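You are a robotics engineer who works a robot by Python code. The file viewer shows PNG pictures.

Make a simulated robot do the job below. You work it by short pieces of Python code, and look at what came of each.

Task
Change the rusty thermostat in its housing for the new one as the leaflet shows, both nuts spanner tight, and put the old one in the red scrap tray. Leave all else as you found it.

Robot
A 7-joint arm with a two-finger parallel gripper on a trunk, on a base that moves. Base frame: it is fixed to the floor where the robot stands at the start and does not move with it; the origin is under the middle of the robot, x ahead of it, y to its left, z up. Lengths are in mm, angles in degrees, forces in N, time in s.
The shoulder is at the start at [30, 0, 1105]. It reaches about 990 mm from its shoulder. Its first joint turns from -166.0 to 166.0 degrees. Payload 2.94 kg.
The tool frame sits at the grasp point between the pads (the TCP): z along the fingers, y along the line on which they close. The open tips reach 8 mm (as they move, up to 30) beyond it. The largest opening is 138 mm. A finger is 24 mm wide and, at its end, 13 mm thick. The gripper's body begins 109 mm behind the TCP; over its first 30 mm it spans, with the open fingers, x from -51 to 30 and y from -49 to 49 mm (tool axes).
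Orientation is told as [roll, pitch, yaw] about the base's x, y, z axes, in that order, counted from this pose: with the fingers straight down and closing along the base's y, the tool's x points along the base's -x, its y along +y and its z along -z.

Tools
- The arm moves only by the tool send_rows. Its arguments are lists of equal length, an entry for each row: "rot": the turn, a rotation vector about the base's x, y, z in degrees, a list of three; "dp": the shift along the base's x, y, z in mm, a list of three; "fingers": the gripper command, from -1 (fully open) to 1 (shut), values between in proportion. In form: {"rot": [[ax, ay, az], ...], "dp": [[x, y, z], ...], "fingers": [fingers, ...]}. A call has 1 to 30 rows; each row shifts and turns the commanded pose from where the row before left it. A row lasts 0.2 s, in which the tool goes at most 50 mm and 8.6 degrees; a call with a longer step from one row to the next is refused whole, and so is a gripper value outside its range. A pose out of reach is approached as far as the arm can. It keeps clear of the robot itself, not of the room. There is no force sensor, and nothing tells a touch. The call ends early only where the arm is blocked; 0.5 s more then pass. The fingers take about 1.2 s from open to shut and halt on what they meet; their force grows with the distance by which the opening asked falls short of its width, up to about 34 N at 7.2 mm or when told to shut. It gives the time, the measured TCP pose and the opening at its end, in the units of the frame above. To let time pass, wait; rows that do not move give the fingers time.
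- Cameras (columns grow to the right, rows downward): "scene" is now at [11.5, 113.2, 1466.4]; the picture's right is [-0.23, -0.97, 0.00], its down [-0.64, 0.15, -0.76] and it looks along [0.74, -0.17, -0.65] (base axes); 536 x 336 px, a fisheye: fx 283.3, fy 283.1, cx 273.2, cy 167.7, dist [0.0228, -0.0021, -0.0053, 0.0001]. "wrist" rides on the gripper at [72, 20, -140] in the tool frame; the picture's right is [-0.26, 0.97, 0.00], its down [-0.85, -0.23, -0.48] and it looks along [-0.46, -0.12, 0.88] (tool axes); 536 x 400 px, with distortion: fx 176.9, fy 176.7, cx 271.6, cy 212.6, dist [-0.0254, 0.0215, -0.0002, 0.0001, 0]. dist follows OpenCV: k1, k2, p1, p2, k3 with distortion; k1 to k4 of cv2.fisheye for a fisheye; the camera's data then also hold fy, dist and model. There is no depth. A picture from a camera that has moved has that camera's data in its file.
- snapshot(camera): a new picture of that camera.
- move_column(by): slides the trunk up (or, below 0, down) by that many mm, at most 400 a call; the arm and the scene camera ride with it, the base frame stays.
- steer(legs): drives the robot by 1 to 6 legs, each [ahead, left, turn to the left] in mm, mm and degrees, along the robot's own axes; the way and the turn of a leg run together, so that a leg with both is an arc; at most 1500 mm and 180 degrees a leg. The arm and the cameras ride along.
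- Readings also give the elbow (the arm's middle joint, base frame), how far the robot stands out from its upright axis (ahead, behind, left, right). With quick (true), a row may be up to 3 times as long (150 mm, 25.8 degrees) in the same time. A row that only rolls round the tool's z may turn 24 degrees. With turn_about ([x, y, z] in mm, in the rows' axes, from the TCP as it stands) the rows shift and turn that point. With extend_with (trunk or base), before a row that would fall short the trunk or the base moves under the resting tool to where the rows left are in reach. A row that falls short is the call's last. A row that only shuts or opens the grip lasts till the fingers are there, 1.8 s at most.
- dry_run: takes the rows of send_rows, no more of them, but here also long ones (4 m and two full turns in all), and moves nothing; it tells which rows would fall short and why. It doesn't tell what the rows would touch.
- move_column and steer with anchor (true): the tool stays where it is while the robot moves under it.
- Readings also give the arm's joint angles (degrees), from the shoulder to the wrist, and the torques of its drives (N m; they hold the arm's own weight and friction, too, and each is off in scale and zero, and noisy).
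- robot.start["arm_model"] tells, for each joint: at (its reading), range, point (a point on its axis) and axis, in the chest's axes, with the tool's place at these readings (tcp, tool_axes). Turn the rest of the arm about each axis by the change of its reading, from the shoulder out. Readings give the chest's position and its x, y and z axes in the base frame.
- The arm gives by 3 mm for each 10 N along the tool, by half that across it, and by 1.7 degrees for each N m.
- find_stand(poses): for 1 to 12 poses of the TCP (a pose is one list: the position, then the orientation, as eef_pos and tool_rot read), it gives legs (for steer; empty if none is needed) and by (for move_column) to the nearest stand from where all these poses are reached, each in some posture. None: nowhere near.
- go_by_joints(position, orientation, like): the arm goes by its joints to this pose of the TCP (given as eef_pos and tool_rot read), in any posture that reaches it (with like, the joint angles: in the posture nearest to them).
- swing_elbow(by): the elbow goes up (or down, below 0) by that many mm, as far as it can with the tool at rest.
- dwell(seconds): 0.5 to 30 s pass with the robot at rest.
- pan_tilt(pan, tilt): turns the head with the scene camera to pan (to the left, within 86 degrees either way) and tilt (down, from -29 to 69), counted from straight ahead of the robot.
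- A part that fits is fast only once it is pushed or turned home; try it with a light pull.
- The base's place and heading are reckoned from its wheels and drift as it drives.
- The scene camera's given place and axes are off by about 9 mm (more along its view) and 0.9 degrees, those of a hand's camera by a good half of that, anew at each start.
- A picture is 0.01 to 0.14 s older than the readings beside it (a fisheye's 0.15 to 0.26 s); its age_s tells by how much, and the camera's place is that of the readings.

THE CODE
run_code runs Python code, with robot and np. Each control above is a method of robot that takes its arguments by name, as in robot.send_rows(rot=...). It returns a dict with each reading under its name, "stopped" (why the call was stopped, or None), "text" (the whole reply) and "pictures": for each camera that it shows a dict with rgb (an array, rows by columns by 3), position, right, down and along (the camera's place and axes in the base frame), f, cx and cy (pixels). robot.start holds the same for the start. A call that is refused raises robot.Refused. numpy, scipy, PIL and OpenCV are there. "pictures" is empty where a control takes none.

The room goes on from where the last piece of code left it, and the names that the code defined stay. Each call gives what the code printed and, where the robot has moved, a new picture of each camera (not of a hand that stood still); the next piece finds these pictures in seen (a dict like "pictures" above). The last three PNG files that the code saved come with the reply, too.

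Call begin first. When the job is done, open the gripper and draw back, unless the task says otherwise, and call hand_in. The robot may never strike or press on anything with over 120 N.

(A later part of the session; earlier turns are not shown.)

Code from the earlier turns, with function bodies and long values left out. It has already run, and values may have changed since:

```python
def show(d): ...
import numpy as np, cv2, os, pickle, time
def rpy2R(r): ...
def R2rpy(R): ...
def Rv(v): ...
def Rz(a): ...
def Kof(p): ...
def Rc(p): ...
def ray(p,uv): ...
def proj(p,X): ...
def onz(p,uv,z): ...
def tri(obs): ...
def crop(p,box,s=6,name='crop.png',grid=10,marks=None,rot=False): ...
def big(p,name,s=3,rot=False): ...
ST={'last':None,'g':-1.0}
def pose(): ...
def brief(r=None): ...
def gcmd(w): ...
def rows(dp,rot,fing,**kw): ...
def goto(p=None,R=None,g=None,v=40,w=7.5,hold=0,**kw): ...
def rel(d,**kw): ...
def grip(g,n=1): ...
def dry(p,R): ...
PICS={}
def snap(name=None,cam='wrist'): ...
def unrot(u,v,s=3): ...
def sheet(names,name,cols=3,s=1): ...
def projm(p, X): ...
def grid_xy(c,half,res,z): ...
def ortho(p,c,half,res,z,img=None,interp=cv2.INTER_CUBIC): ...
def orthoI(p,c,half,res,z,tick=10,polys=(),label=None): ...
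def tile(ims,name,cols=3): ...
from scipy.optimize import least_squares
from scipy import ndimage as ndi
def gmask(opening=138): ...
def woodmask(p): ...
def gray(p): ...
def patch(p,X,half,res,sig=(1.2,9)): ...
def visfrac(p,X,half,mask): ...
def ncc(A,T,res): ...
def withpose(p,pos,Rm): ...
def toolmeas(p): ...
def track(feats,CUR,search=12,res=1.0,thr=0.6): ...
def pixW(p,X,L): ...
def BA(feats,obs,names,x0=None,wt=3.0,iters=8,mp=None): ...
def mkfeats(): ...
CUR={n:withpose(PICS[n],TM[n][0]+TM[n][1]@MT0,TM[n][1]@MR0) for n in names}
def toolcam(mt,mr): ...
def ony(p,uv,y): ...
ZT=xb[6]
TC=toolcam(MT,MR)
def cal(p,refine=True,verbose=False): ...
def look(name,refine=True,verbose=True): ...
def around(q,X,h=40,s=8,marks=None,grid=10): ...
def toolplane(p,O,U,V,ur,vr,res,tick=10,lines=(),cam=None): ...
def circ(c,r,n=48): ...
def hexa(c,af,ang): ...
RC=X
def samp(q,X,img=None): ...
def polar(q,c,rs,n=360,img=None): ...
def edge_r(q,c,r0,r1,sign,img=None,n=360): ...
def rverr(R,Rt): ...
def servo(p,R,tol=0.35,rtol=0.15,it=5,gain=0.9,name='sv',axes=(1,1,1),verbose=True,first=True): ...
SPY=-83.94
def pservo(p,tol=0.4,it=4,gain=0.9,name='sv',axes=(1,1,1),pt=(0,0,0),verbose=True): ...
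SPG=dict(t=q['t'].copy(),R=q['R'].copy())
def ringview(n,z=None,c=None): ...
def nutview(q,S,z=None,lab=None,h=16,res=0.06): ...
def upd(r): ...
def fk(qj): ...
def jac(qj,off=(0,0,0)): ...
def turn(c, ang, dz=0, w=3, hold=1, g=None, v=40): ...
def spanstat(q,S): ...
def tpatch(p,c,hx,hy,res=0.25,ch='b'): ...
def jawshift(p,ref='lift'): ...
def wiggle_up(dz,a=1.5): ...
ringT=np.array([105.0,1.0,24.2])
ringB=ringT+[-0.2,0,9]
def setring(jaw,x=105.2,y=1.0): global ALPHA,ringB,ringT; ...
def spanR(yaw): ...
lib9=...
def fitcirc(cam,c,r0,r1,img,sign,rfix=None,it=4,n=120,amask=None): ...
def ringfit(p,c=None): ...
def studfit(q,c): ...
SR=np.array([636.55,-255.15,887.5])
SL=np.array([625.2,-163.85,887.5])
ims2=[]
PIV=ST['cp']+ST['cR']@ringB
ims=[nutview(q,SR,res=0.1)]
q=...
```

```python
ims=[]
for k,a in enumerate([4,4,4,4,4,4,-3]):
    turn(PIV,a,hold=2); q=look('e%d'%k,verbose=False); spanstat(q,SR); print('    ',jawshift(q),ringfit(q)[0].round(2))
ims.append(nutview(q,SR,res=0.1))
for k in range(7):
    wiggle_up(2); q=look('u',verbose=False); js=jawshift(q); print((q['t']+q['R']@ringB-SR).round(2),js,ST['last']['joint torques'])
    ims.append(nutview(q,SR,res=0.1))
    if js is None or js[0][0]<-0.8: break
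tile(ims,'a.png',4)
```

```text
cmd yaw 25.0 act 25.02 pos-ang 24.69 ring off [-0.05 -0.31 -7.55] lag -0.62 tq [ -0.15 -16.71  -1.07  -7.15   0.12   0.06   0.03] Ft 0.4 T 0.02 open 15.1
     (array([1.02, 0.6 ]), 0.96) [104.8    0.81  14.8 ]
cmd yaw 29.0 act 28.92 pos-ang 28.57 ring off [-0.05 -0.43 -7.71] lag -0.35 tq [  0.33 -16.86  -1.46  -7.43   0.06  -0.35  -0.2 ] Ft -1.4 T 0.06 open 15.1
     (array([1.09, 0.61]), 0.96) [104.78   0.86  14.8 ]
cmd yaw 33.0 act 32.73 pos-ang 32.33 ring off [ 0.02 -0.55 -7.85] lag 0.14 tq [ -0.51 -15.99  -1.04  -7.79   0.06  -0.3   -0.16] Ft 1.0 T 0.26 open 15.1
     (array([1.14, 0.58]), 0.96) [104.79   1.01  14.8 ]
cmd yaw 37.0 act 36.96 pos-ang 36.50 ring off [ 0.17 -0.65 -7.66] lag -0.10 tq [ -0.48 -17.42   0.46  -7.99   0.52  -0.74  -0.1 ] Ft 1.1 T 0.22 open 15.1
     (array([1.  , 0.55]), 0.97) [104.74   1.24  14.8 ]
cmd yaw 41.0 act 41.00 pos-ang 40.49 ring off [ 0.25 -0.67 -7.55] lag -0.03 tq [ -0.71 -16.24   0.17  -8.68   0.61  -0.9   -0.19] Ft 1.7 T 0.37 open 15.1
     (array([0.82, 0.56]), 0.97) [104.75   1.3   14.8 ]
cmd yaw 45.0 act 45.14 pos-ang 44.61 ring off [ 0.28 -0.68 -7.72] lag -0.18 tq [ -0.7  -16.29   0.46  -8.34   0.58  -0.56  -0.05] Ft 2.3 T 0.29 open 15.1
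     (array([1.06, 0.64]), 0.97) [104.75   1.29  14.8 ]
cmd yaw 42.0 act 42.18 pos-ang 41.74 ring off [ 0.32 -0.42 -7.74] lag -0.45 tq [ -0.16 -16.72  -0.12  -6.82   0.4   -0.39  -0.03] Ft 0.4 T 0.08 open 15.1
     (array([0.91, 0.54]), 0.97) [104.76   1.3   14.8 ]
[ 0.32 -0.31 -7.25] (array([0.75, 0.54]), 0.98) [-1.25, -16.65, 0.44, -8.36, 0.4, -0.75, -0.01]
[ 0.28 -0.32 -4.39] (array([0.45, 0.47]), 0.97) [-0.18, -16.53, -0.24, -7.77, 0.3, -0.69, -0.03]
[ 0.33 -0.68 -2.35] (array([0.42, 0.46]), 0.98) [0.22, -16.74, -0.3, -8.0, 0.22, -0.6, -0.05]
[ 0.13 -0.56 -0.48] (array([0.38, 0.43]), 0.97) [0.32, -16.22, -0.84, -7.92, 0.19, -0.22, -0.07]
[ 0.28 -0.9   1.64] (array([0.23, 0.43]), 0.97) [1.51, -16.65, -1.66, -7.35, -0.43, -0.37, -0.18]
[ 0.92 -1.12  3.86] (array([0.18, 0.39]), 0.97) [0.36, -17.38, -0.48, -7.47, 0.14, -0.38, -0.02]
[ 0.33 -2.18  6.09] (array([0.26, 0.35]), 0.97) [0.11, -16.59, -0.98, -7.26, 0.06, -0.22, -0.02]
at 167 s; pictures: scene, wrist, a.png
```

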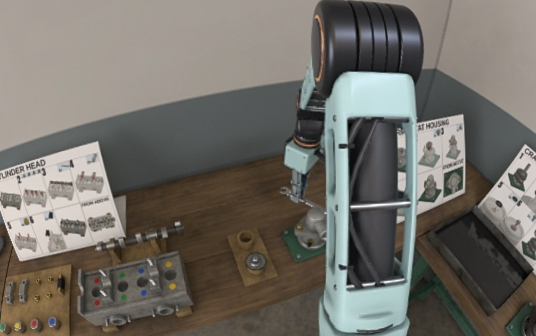

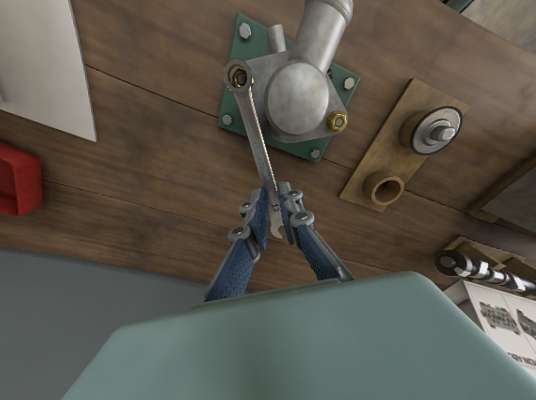

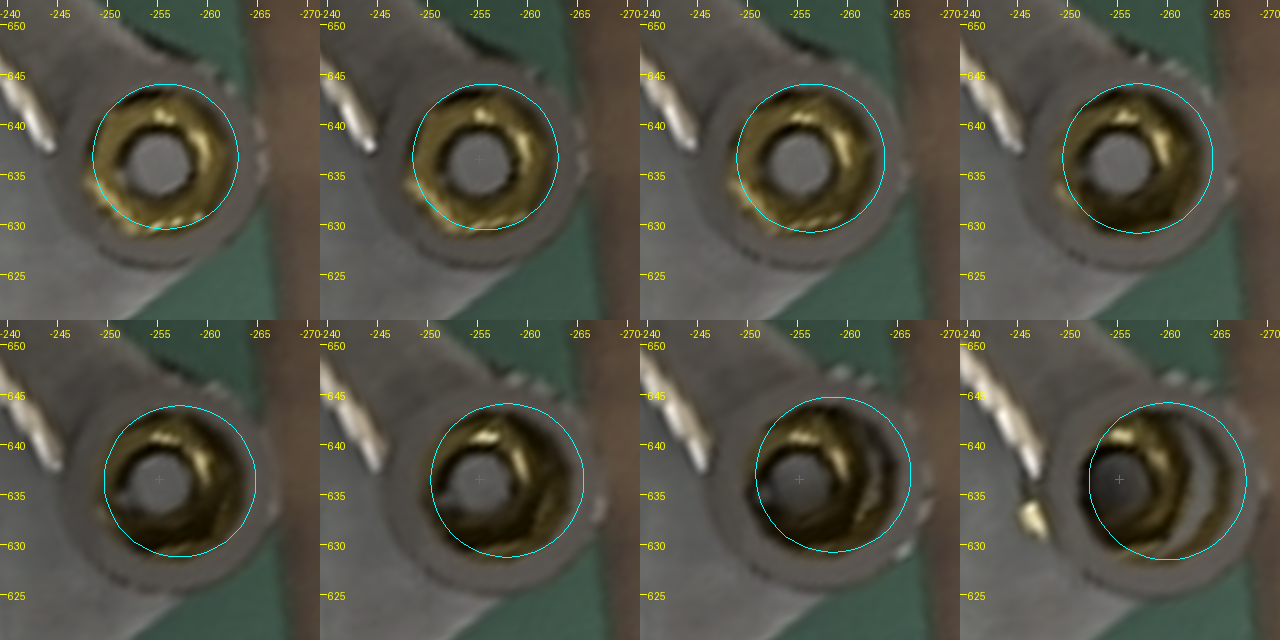

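```python
def put_spanner():
    p=ST['cp'].copy(); p[2]=965; goto(p,v=20)
    R=rpy2R([0,0,SPY]); goto([800,-120,965],[0,0,-20]); goto([854,-1,900],R)
    goto(SPG['t']+[0.9,1.5,12],R,v=20,hold=1); q=pservo(SPG['t']+[0,0,12],tol=0.7,verbose=False)
    rel([0,0,-11.3],v=4,hold=1); look('put'); grip(gcmd(26)); rel([0,0,25],v=10,hold=1); return look('put2')
q=put_spanner()
tile([orthoI(q,(850,30),(30,110),0.15,ZT+9,polys=[circ(RC,7.2)])],'a.png',1)
```

```text
put n 16 tcp [854.21  -0.98 830.45] rpy [ -0.    -0.14 -83.9 ] err [-0.97 -2.49  2.58] [-0.14 -0.01  0.04] open 15.1
put2 n 20 tcp [854.41  -0.47 854.18] rpy [ -0.42   0.07 -83.82] err [-0.77 -1.98  1.3 ] [0.03 0.42 0.12] open 26.3
at 177 s; pictures: scene, wrist, a.png
```

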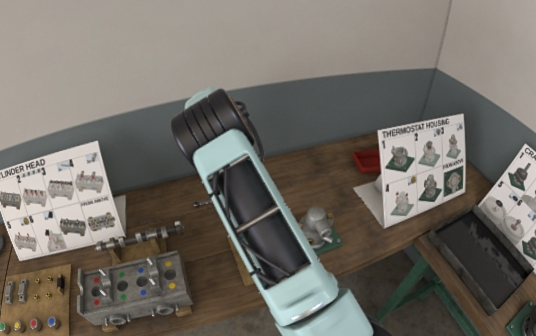

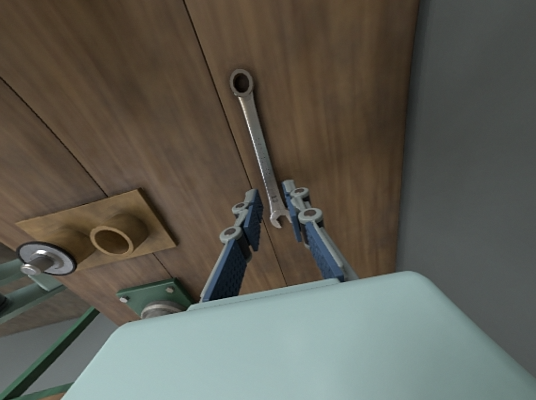

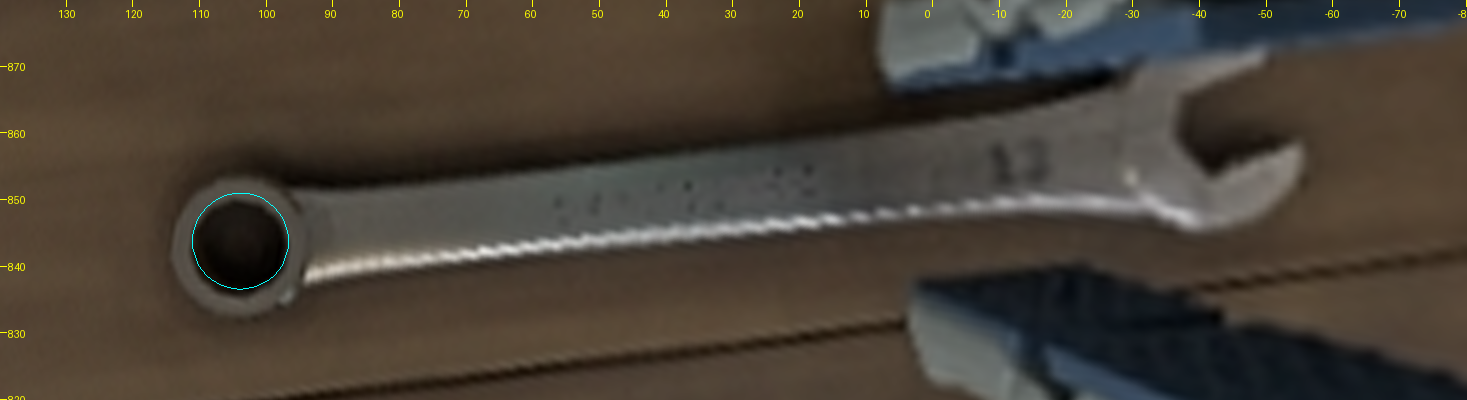

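```python
lib10=r'''
def hexfit(q,S,z,amp=None):
    # hex angle (corner direction mod 60) from edge strength along the six top edges
    im=q['rgb'].astype(np.float32); g=np.ascontiguousarray(np.log(im[...,:2].mean(2)+10))
    best=[]; t=np.linspace(-2.8,2.8,15); rs=np.arange(5.3,7.6,0.1)
    for a in np.arange(0,60,1.0):
        sc=0
        for k in range(6):
            n=np.radians(a+30+60*k); nv=np.array([np.cos(n),np.sin(n),0]); tv=np.array([-np.sin(n),np.cos(n),0])
            X=np.array([S[0],S[1],z])+rs[:,None,None]*nv+t[None,:,None]*tv
            G=np.gradient(samp(q,X,g),axis=0); sc+=np.sqrt((G.mean(1)**2).sum())
        best.append(sc)
    b=np.array(best); c=(b*np.exp(1j*np.radians(np.arange(60)*6))).sum()
    return round(np.degrees(np.angle(c))/6%60,1),round(abs(c)/b.sum(),3)
'''
open('lib10.py','w').write(lib10); exec(lib10)
print(hexfit(CUR['n1'],SL,887.3),hexfit(CUR['n4'],SR,887.3),hexfit(CUR['c9'],SL,887.3),hexfit(CUR['c10'],SL,887.3))
goto([830,-20,930],g=-1); goto([740,-150,940],[0,0,0]); goto([712,-181,870],v=25,hold=1); qL=look('nL'); goto([722,-272,870],v=25,hold=1); qR=look('nR')
aL=hexfit(qL,SL,887.5);aR=hexfit(qR,SR,887.5);print(aL,aR)
tile([orthoI(qL,SL,16,0.06,887.5,tick=5,polys=[hexa(SL,13,aL[0])]),orthoI(qR,SR,16,0.06,887.5,tick=5,polys=[hexa(SR,13,aR[0])])],'a.png',2)
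```

```text
(np.float64(7.3), np.float64(0.17)) (np.float64(7.2), np.float64(0.167)) (np.float64(10.4), np.float64(0.053)) (np.float64(7.0), np.float64(0.098))
nL n 46 tcp [ 709.39 -184.49  870.81] rpy [-0.01 -0.14  0.02] err [-2.61 -3.49  0.81] [-0.01 -0.14  0.02] open 138.2
nR n 54 tcp [ 719.6  -274.5   872.34] rpy [ 0.01 -0.09  0.03] err [-2.4  -2.5   2.34] [ 0.01 -0.09  0.03] open 138.2
(np.float64(48.5), np.float64(0.109)) (np.float64(41.9), np.float64(0.117))
at 184 s; pictures: scene, wrist, a.png
```

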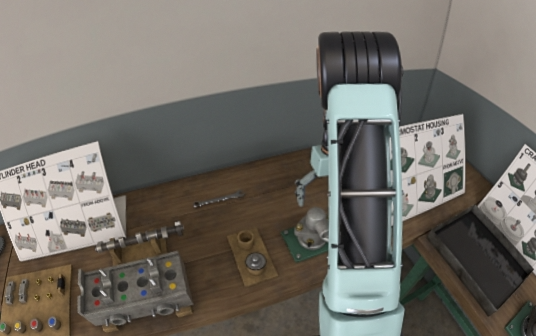

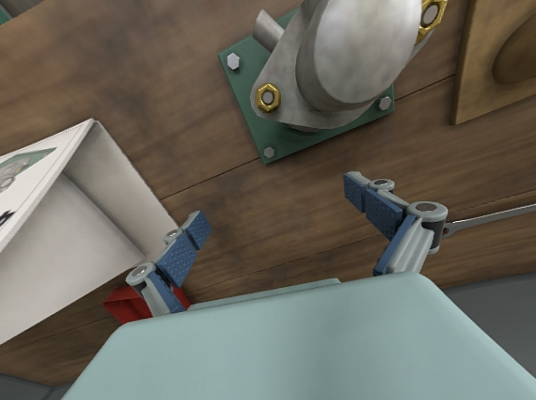

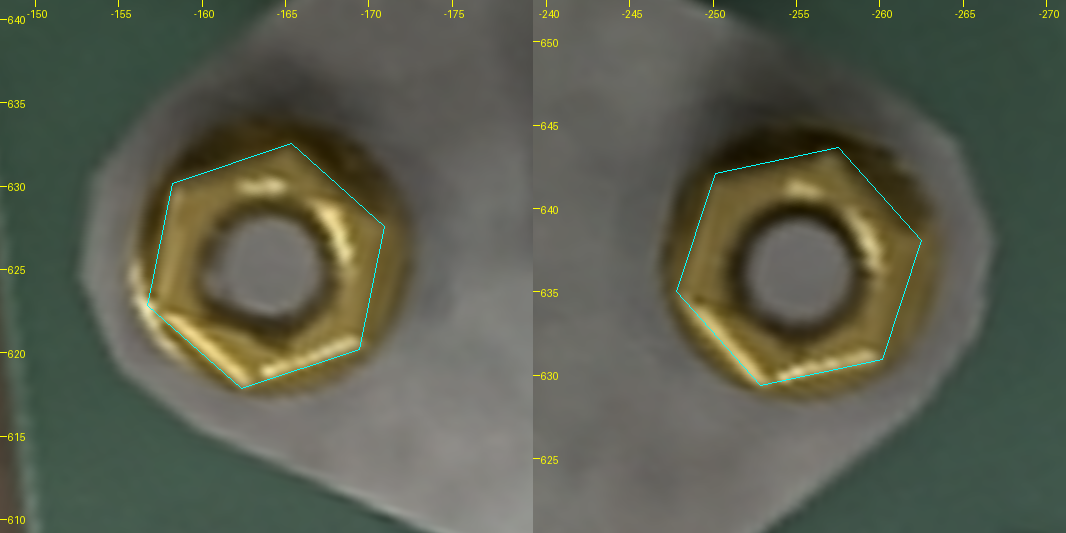

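```python
goto([722,-272,965],v=30); 
NP=np.array([-3,0.8,29.7])   # nut axis at finger-tip level, tool frame
R=rpy2R([0,0,-71.5]); goto(np.array([SL[0],SL[1],935])-R@NP+[1,2,0],R,g=gcmd(22),hold=1)
q=pservo([SL[0],SL[1],935],pt=NP,tol=1.0)
rel([0,0,-42],v=12,hold=1); q=pservo([SL[0],SL[1],893],pt=NP,tol=0.5)
def gv(q,name=None,s=7): return crop(q,(225,155,320,235),s,name,grid=0)
tile([gv(q)],'a.png',1); brief()
```

```text
pservo 0 n 90 [ 1.2   0.66 -2.23] [ -0.17   0.19 -71.61]
  pservo 1 n 90 [-0.12  0.05 -0.14] [ -0.24   0.15 -71.56]
  pservo 0 n 68 [-0.18  0.08  0.82] [ -0.24   0.19 -71.54]
  pservo 1 n 68 [ 0.71 -0.11 -0.41] [ -0.13   0.15 -71.57]
  pservo 2 n 68 [-0.33  0.04 -0.4 ] [ -0.17   0.15 -71.56]
t 190.2 pos [625.1, -161.5, 922.8] rot [0.0, 0.2, -71.6] open 21.6 q [-13.1, 20.5, -27.3, 120.2, 13.9, 42.5, 48.4] tq [0.36, -11.48, -2.08, -6.53, 0.07, -0.23, -0.09] chest 1104.1
at 190 s; pictures: scene, wrist, a.png
```

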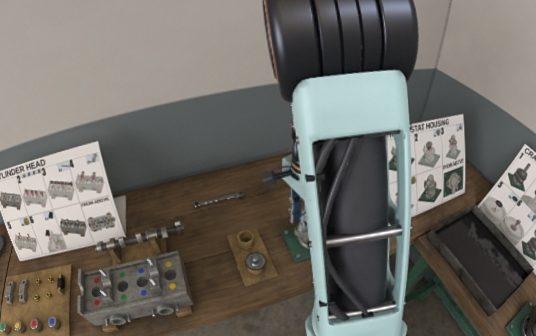

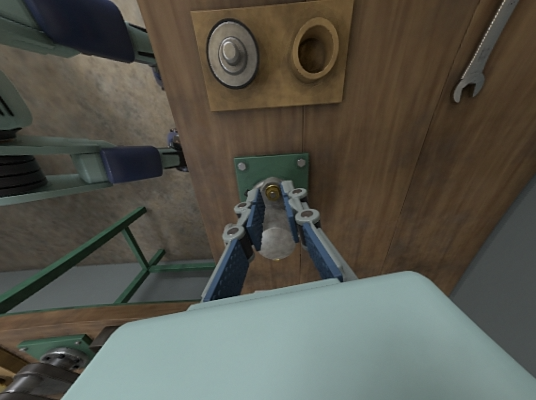

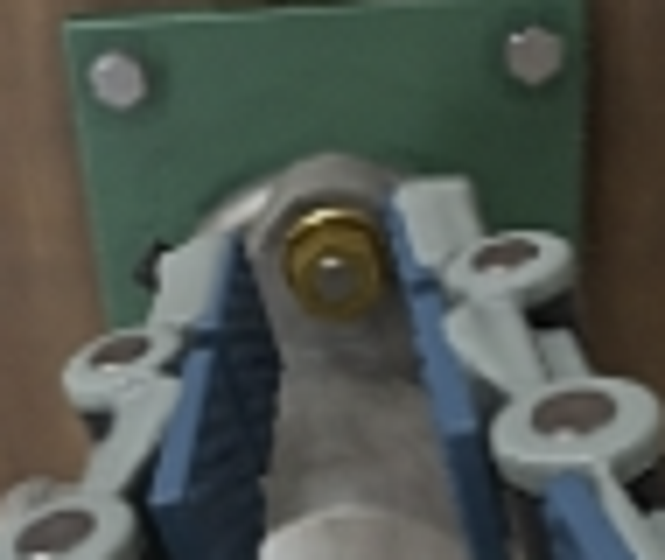

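```python
rel([0,0,-12.0],v=5,hold=1)
def st(name,S):
    q=look(name,verbose=False); print(name,'tip',(q['t']+q['R']@NP-[S[0],S[1],0]).round(2),'yaw %.1f/%.1f'%(R2rpy(q['R'])[2],R2rpy(ST['cR'])[2]),'open',q['open'],'tq',ST['last']['joint torques']); return q
q0=st('a0',SL); grip(1); q1=st('a1',SL)
PIV=ST['cp']+ST['cR']@NP
turn(PIV,9,w=9,hold=1); q2=st('a2',SL)
turn(PIV,9.5,w=10,hold=1); q3=st('a3',SL)
grip(gcmd(21)); q4=st('a4',SL)
tile([gv(x,s=5) for x in (q0,q1,q2,q3,q4)]+[orthoI(q4,SL,16,0.08,887.5,tick=5)],'a.png',3); print(hexfit(q0,SL,887.5),hexfit(q4,SL,887.5))
```

```text
a0 tip [  0.5   -0.02 881.32] yaw -71.6/-71.5 open 21.6 tq [1.19, -12.69, -1.95, -6.12, 0.13, -0.28, -0.05]
a1 tip [  0.25   0.06 881.48] yaw -71.5/-71.5 open 13.3 tq [0.33, -12.26, -1.61, -6.53, 0.08, -0.28, 0.01]
a2 tip [  0.14   0.16 881.47] yaw -62.8/-62.5 open 13.3 tq [0.36, -12.69, -1.57, -6.02, 0.19, -0.17, -0.12]
a3 tip [  0.07   0.16 881.52] yaw -53.1/-53.0 open 13.3 tq [0.64, -12.74, -2.1, -5.95, -0.22, -0.4, -0.13]
a4 tip [  0.09   0.02 881.62] yaw -53.0/-53.0 open 21.2 tq [-0.09, -12.88, -1.79, -6.03, 0.07, -0.3, 0.05]
(np.float64(49.6), np.float64(0.063)) (np.float64(7.3), np.float64(0.072))
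at 194 s; pictures: scene, wrist, a.png
```

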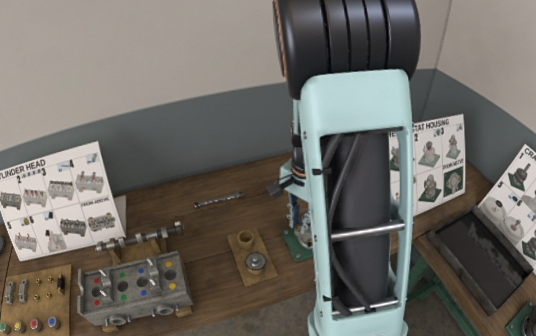

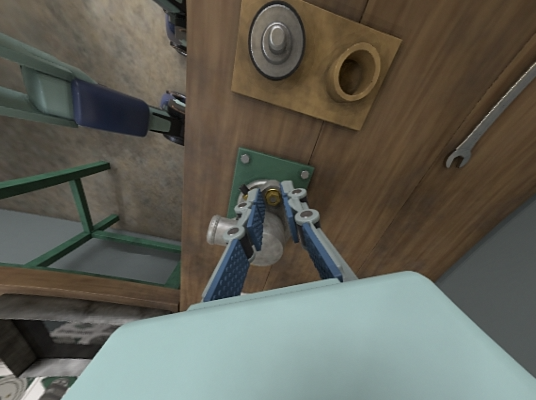

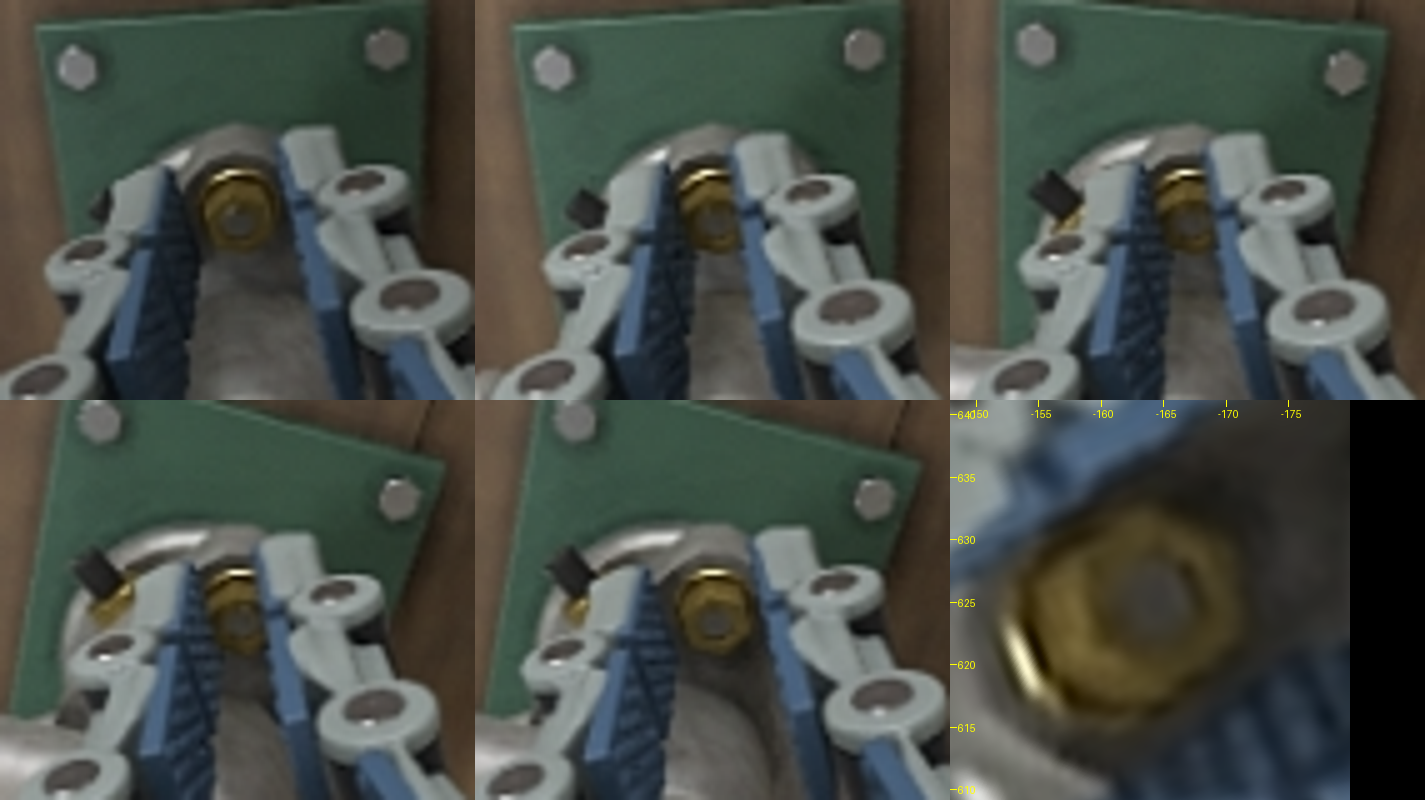

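```python
def stroke(S,ang=60,dz=0.2,opn=21,verbose=True,fix=True):
    # fingers open at the end of a stroke: swing back, grip, turn by ang, open
    turn(ST['cp']+ST['cR']@NP,-ang,w=8.5,hold=1)
    q=look('k0',verbose=False); e=np.array([S[0],S[1],0])-(q['t']+q['R']@NP); e[2]=0
    if fix and np.abs(e).max()>0.9: rel(e*0.7,hold=1)
    grip(1); o1=ST['last']['opening']; q1=look('k1',verbose=False); t1=q1['t']+q1['R']@NP-[S[0],S[1],0]
    turn(ST['cp']+ST['cR']@NP,ang,dz=dz,w=8.5,hold=1); q2=look('k2',verbose=False); tq=ST['last']['joint torques']; t2=q2['t']+q2['R']@NP-[S[0],S[1],0]
    grip(gcmd(opn)); q3=look('k3',verbose=False)
    if verbose: print('pre',(-e[:2]).round(1),'open',o1,q2['open'],'tip',t1.round(1),t2.round(1),'lag %.1f'%(R2rpy(ST['cR'])[2]-R2rpy(q2['R'])[2]),'tq',tq,'hex',hexfit(q3,S,S[2]))
    return q3
ims=[]
for k in range(6):
    q=stroke(SL); ims.append(orthoI(q,SL,16,0.08,887.5,tick=5,polys=[[SL]]))
tile(ims,'a.png',3)
```

```text
pre [0.6 0.6] open 13.3 13.3 tip [  0.9   0.5 880.8] [ -0.6   1.1 881.4] lag 0.2 tq [0.33, -13.19, -1.16, -7.79, 0.25, -0.97, -0.05] hex (np.float64(5.4), np.float64(0.082))
pre [0.8 0.9] open 13.1 13.1 tip [  0.6  -0.2 881.3] [ -0.1   0.4 881.6] lag -0.3 tq [0.94, -11.25, -3.16, -5.32, -0.49, -0.15, 0.01] hex (np.float64(7.6), np.float64(0.052))
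pre [-0.5 -0.3] open 13.1 13.1 tip [  0.4  -0.5 881.1] [  0.1  -0.  881.6] lag -0.1 tq [1.01, -12.16, -2.02, -4.43, -0.24, 0.29, -0.08] hex (np.float64(9.4), np.float64(0.044))
pre [-0.4  0.3] open 13.4 13.4 tip [  0.8   0.3 880.9] [ -0.3   0.8 881.3] lag -0.1 tq [0.6, -11.88, -2.06, -4.69, -0.6, 0.24, 0.04] hex (np.float64(7.1), np.float64(0.036))
pre [ 0.  -0.4] open 13.1 13.1 tip [  0.4  -0.6 881.3] [  0.2  -0.1 881.4] lag -0.2 tq [1.73, -12.0, -2.25, -4.61, -0.31, 0.39, -0.02] hex (np.float64(5.1), np.float64(0.037))
pre [-0.1  0.4] open 13.4 13.4 tip [  0.6  -0.1 880.6] [ -0.1   0.3 880.9] lag 0.1 tq [0.89, -12.62, -2.39, -6.62, -0.31, -0.09, -0.03] hex (np.float64(7.3), np.float64(0.045))
at 227 s; pictures: scene, wrist, a.png
```

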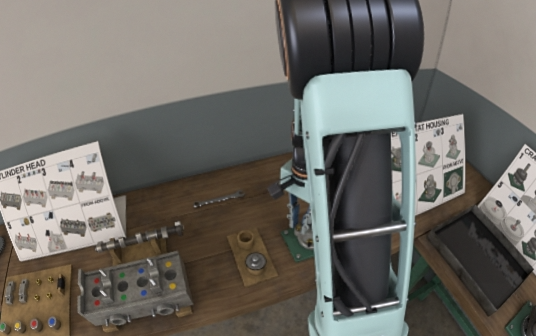

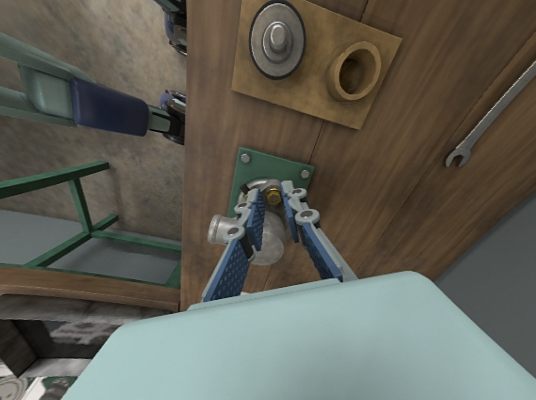

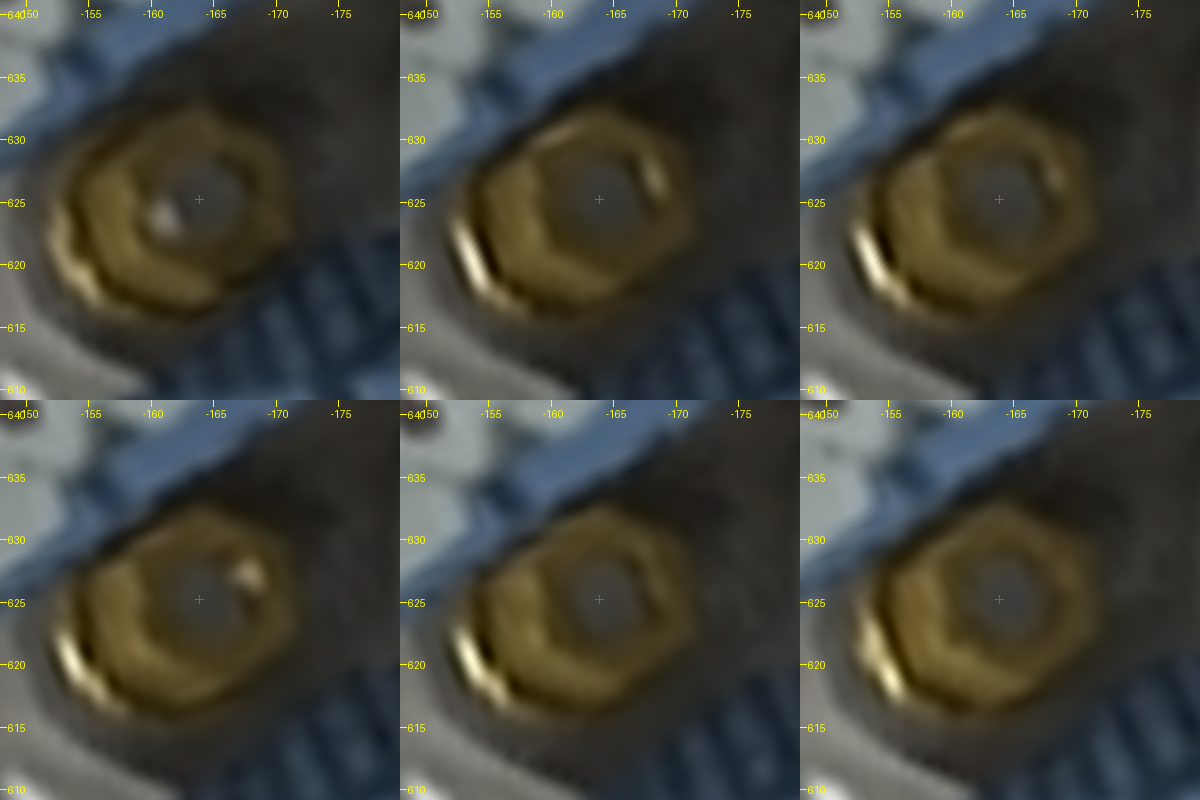

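```python
def brassc(q,S,z=887.5,h=17,res=0.1):
    o=ortho(q,S,h,res,z).astype(np.float32)+6
    b=(o[...,0]-o[...,2])/(o[...,0]+o[...,2]); m=ndi.binary_fill_holes(ndi.binary_closing(b>0.24,iterations=4))
    lab,n=ndi.label(m)
    if n==0: return np.zeros(2),0
    k=np.argmax(ndi.sum(m,lab,range(1,n+1)))+1; m=lab==k
    G=grid_xy(S,h,res,z); return G[m][:,:2].mean(0),m.sum()*res*res
def nuth(q,S):
    c,A=brassc(q,S); v=np.array(S[:2])-q['position'][:2]; D=np.linalg.norm(v); s=(c-S[:2])@v/D
    return round(887.5+s/(D+s)*(q['position'][2]-887.5),2),round(A)
print(nuth(CUR['a4'],SL),nuth(CUR['a0'],SL),nuth(CUR['k3'],SL))
def offstroke(S,ztip,pull=3.0,ang=60,opn=21):
    turn(ST['cp']+ST['cR']@NP,-ang,w=8.5,hold=1)
    q=look('k0',verbose=False); e=np.array([S[0],S[1],ztip])-(q['t']+q['R']@NP)
    if np.abs(e).max()>0.8: rel(e*0.7,hold=1)
    grip(1); o1=ST['last']['opening']; q1=look('k1',verbose=False); t1=q1['t']+q1['R']@NP-[S[0],S[1],0]
    turn(ST['cp']+ST['cR']@NP,ang,dz=0.2,w=8.5,hold=1); q2=look('k2',verbose=False); t2=q2['t']+q2['R']@NP-[S[0],S[1],0]
    rel([0,0,pull],hold=1); q4=look('k4',verbose=False); rise=q4['t'][2]-q2['t'][2]; tq=ST['last']['joint torques']
    s='open %.1f %.1f tip %s %s pull-rise %.2f tq %s'%(o1,q2['open'],t1.round(1),t2.round(1),rise,tq)
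    if rise>1.3: print(s,'FREE?'); return q4,True
    rel([0,0,-pull],hold=1); grip(gcmd(opn)); q3=look('k3',verbose=False)
    print(s,'h',nuth(q3,S)); return q3,False
NS=7; ims=[]
for k in range(11):
    q,fr=offstroke(SL,881.0+0.21*NS); NS+=1
    ims.append(orthoI(q,SL,16,0.1,887.5,tick=5,polys=[[SL]]))
    if fr: break
tile(ims,'a.png',4)
```

```text
(np.float64(883.05), 241) (np.float64(882.24), 235) (np.float64(884.23), 239)
open 13.2 13.2 tip [  0.4  -0.5 882.1] [  0.2   0.1 882.4] pull-rise 0.03 tq [-0.24, -16.02, -2.11, -7.3, 0.07, 0.24, 0.04] h (np.float64(884.24), 245)
open 13.3 13.3 tip [  0.6  -0.2 882.4] [ -0.1   0.4 882.8] pull-rise -0.02 tq [0.5, -16.36, -2.42, -8.54, 0.0, 0.01, 0.0] h (np.float64(884.79), 247)
open 13.2 13.2 tip [  0.6  -0.3 882.2] [ -0.1   0.4 882.6] pull-rise -0.06 tq [0.33, -14.98, -1.99, -9.05, 0.22, -0.52, 0.01] h (np.float64(884.86), 251)
open 13.2 13.2 tip [  0.7   0.  883.2] [ -0.2   0.6 883.4] pull-rise 0.06 tq [1.19, -13.28, -3.02, -6.38, -0.4, 0.07, -0.02] h (np.float64(884.68), 243)
open 12.9 12.9 tip [  0.4  -0.6 883.2] [  0.1  -0.  883.6] pull-rise -0.06 tq [-0.13, -14.54, -1.87, -5.83, 0.11, 0.79, 0.0] h (np.float64(885.08), 254)
open 13.4 13.4 tip [  0.6  -0.1 883.5] [ -0.1   0.3 883.8] pull-rise 0.09 tq [0.18, -15.71, -1.79, -9.2, 0.13, -0.15, -0.03] h (np.float64(885.05), 247)
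open 13.2 13.2 tip [  0.6  -0.1 884.1] [ -0.2   0.4 884.5] pull-rise -0.01 tq [0.54, -13.85, -2.07, -7.1, 0.17, -0.16, 0.05] h (np.float64(885.31), 251)
open 13.3 13.3 tip [  0.7   0.2 883.2] [ -0.3   0.7 883.5] pull-rise 0.01 tq [1.25, -14.59, -3.36, -7.16, -0.56, 0.56, -0.03] h (np.float64(886.06), 234)
open 13.2 13.2 tip [  0.8   0.2 883.7] [ -0.4   0.9 884.1] pull-rise 0.00 tq [0.27, -13.83, -1.93, -7.73, 0.17, -0.21, -0.05] h (np.float64(885.73), 249)
open 13.1 13.1 tip [  0.5  -0.5 884.9] [  0.1   0.2 885.1] pull-rise 0.12 tq [0.52, -13.13, -2.24, -5.69, -0.17, 0.66, -0.06] h (np.float64(886.21), 248)
open 13.1 13.1 tip [  0.8   0.3 884.3] [ -0.4   0.9 884.7] pull-rise -0.01 tq [-0.19, -15.3, -1.89, -9.18, 0.13, -0.81, 0.04] h (np.float64(885.94), 244)
at 303 s; pictures: scene, wrist, a.png
```

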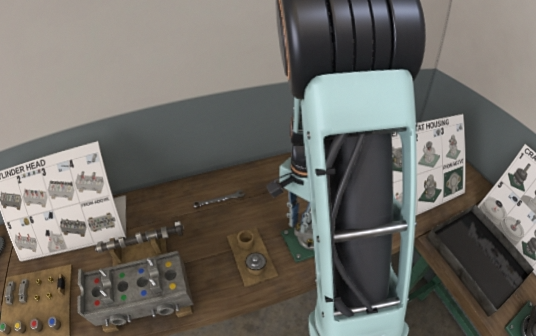

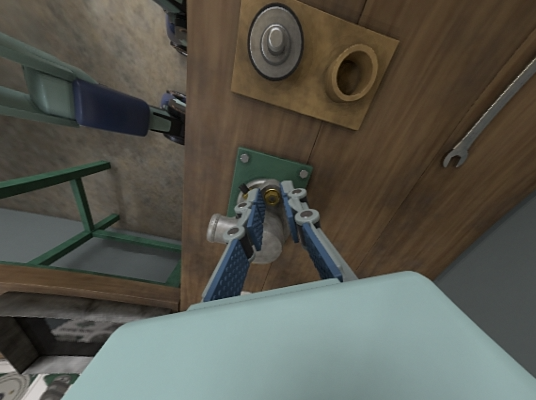

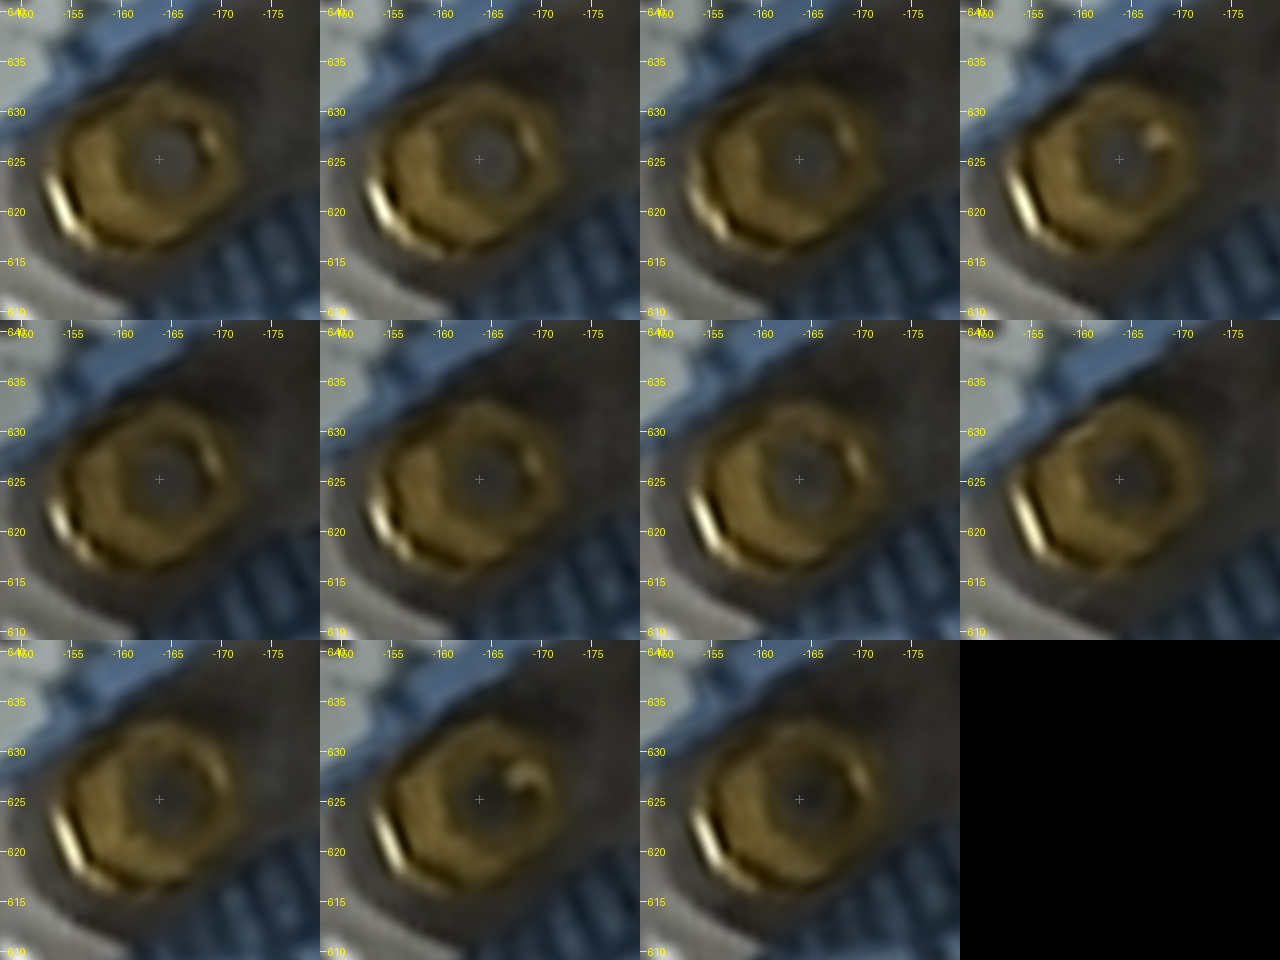

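```python
ims=[]; t0=time.time()
for k in range(18):
    q,fr=offstroke(SL,881.0+0.21*NS); NS+=1
    ims.append(orthoI(q,SL,16,0.125,887.5,tick=5,polys=[[SL]],label=str(NS)))
    if fr: break
tile(ims,'a.png',6); print(NS,time.time()-t0)
```

```text
open 13.2 13.2 tip [  0.6  -0.  884.6] [ -0.2   0.4 884.9] pull-rise -0.02 tq [1.62, -13.74, -3.05, -7.45, -0.54, -0.27, -0.02] h (np.float64(886.16), 254)
open 13.2 13.2 tip [  0.5  -0.5 884.3] [  0.1   0.1 884.6] pull-rise 0.06 tq [1.41, -13.28, -3.34, -8.29, -0.25, -0.73, -0.1] h (np.float64(886.65), 255)
open 13.1 13.1 tip [  0.8   0.2 885. ] [ -0.3   0.6 885.4] pull-rise -0.09 tq [1.65, -13.92, -3.02, -8.44, -0.35, -0.62, -0.06] h (np.float64(886.96), 252)
open 13.2 13.2 tip [  0.8   0.3 885.1] [ -0.3   0.7 885.3] pull-rise 0.05 tq [0.95, -14.32, -3.57, -7.8, -0.63, -0.12, 0.02] h (np.float64(887.04), 249)
open 13.3 13.3 tip [  0.5  -0.4 885.9] [  0.1   0.1 886. ] pull-rise 0.02 tq [1.31, -13.49, -2.87, -7.02, -0.36, 0.12, -0.01] h (np.float64(887.15), 238)
open 13.0 13.0 tip [  0.5  -0.5 886.5] [  0.2   0.1 886.6] pull-rise 0.04 tq [1.44, -14.1, -3.45, -7.15, -0.53, -0.01, 0.05] h (np.float64(887.67), 250)
open 13.2 13.2 tip [  0.7   0.  886.1] [ -0.2   0.1 886.2] pull-rise 2.48 tq [1.18, -12.43, -2.99, -6.65, -0.48, -0.16, -0.07] FREE?
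25 88.16998028755188
at 351 s; pictures: scene, wrist, a.png
```

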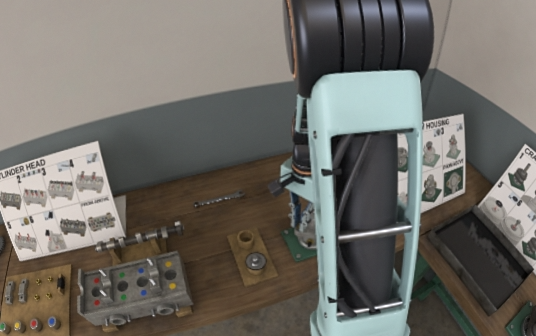

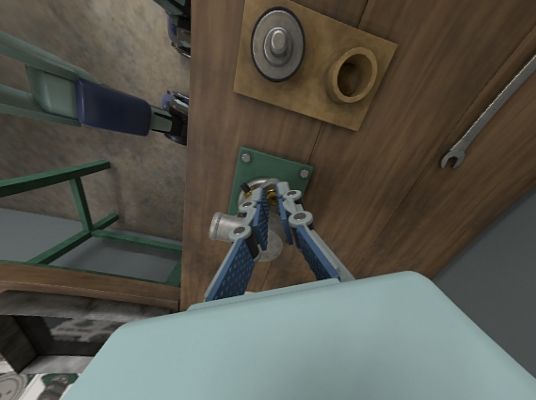

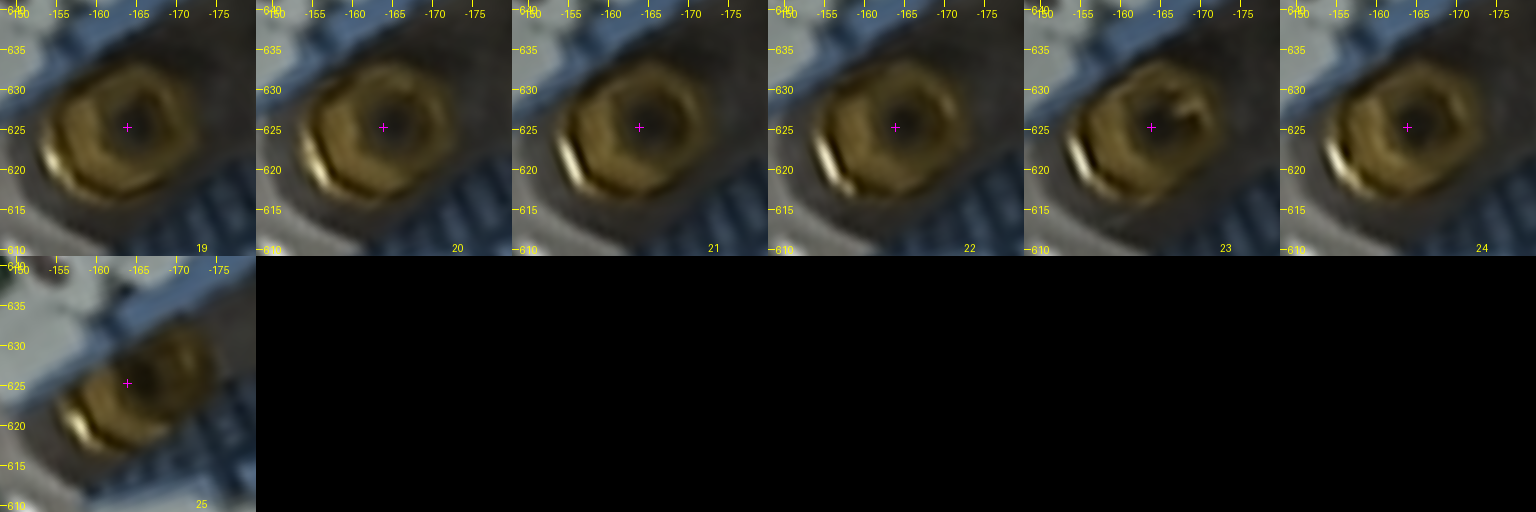

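```python
rel([0,0,10],v=2.5,hold=1); q=st('l0',SL); rel([0,0,45],v=15,hold=1); q1=st('l1',SL)
def setnut(xy,yaw,tipz):
    R=rpy2R([0,0,yaw]); goto(np.array([xy[0],xy[1],945])-R@NP+ST['op'],R)
    goto(np.array([xy[0],xy[1],tipz+10])-R@NP+ST['op'],R,v=25,hold=1); q=pservo([xy[0],xy[1],tipz+10],pt=NP,tol=1,verbose=False)
    rel([0,0,-10.8],v=3,hold=1); q=st('s0',[xy[0],xy[1],0]); rel([0,0,-1],hold=1); q=st('s1',[xy[0],xy[1],0]); grip(gcmd(24)); q2=st('s2',[xy[0],xy[1],0]); rel([0,0,30],v=10,hold=1); q3=st('s3',[xy[0],xy[1],0]); return q,q2,q3
NLP=np.array([755,-105,ZT+10])
qs=setnut(NLP,-83,ZT+3.5)
tile([gv(x,s=5) for x in (q,q1)+qs],'a.png',3)
```

```text
l0 tip [ -0.25  -0.45 899.76] yaw -52.9/-53.0 open 13.2 tq [-0.3, -11.75, -2.04, -7.02, 0.03, -0.15, 0.07]
l1 tip [ -0.92  -1.04 945.84] yaw -53.0/-53.0 open 13.2 tq [-0.79, -11.02, -1.36, -7.53, 0.03, -0.25, 0.1]
s0 tip [  1.35   0.09 803.22] yaw -83.2/-83.0 open 13.2 tq [0.18, -16.96, -2.59, -5.72, 0.08, -0.27, 0.02]
s1 tip [  1.33   0.08 803.22] yaw -83.2/-83.0 open 13.2 tq [0.7, -14.29, -1.93, -5.39, 0.26, -0.71, -0.04]
s2 tip [  1.29   0.2  800.19] yaw -83.2/-83.0 open 24.3 tq [0.03, -18.48, -2.86, -5.85, 0.08, -0.35, 0.0]
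s3 tip [  1.21  -0.4  831.07] yaw -83.2/-83.0 open 24.3 tq [0.33, -18.3, -3.08, -7.11, 0.1, -0.25, -0.01]
at 360 s; pictures: scene, wrist, a.png
```

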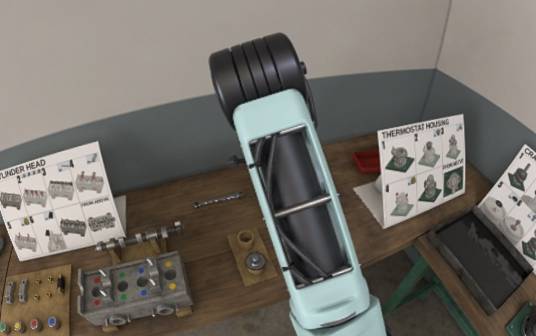

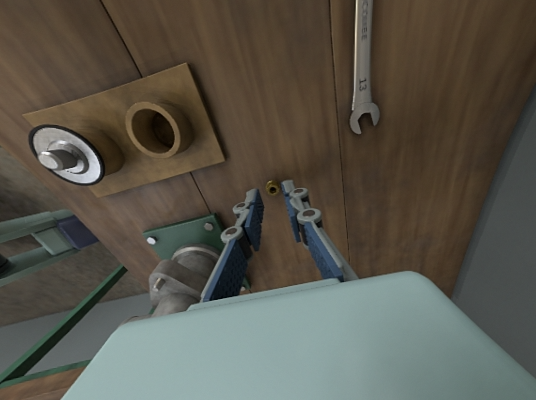

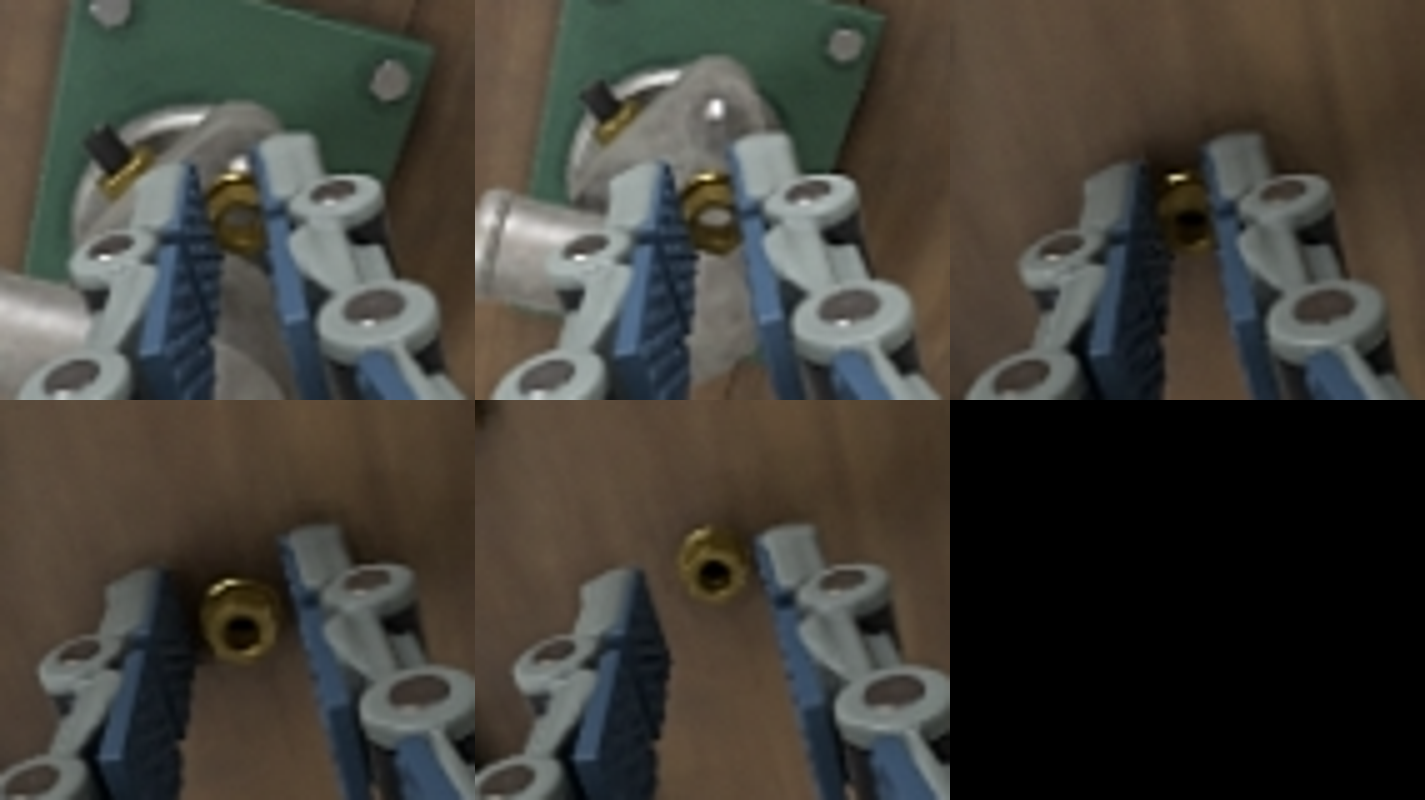

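```python
goto([750,-110,970]); goto([700,-180,970],[0,0,10],g=gcmd(21.5))
R=rpy2R([0,0,101.9]); goto(np.array([SR[0],SR[1],935])-R@NP+[1,2,0],R,hold=1)
q=pservo([SR[0],SR[1],935],pt=NP,tol=1.0)
rel([0,0,-42],v=12,hold=1); q=pservo([SR[0],SR[1],893],pt=NP,tol=0.6)
rel([0,0,-12.0],v=5,hold=1)
q0=st('a0',SR); grip(1); q1=st('a1',SR)
PIV=ST['cp']+ST['cR']@NP
turn(PIV,10,w=5,hold=1); q2=st('a2',SR)
turn(PIV,15.1,w=8,hold=1); q3=st('a3',SR)
grip(gcmd(21)); q4=st('a4',SR)
tile([gv(x,s=5) for x in (q0,q1,q2,q3,q4)]+[orthoI(q4,SR,16,0.08,887.5,tick=5)],'a.png',3); print(hexfit(q0,SR,887.5),hexfit(q4,SR,887.5),nuth(q4,SR)); brief()
```

```text
pservo 0 n 97 [ 1.76 -0.74  3.28] [ -0.25  -0.08 101.89]
  pservo 1 n 96 [-0.46  0.   -0.  ] [ -0.26  -0.06 101.82]
  pservo 0 n 93 [0.07 0.32 0.01] [ -0.19  -0.09 101.8 ]
a0 tip [  1.3   -0.69 881.  ] yaw 101.8/101.9 open 21.3 tq [0.03, -15.1, -0.36, -6.37, 0.09, -0.34, 0.02]
a1 tip [ -0.81  -1.09 880.79] yaw 101.9/101.9 open 13.1 tq [-0.83, -14.41, 0.68, -8.44, 0.42, -0.96, -0.05]
a2 tip [ -0.7   -1.24 880.9 ] yaw 111.4/111.9 open 13.1 tq [-0.45, -14.86, 2.05, -8.22, 0.29, -0.67, -0.15]
a3 tip [ -0.45  -1.34 881.02] yaw 127.0/127.0 open 13.1 tq [-0.68, -15.51, 1.23, -7.78, 0.41, -0.91, -0.1]
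a4 tip [  1.16  -0.08 882.2 ] yaw 127.2/127.0 open 20.9 tq [0.63, -14.54, 0.28, -6.02, 0.14, -0.38, -0.07]
(np.float64(38.9), np.float64(0.054)) (np.float64(9.4), np.float64(0.054)) (np.float64(878.99), 225)
t 372.9 pos [639.3, -257.5, 911.7] rot [-0.2, -0.2, 127.1] open 20.9 q [33.7, 25.4, 13.3, 112.3, -7.8, 43.3, -143.0] tq [0.63, -14.54, 0.28, -6.02, 0.14, -0.38, -0.07] chest 1103.9
at 373 s; pictures: scene, wrist, a.png
```

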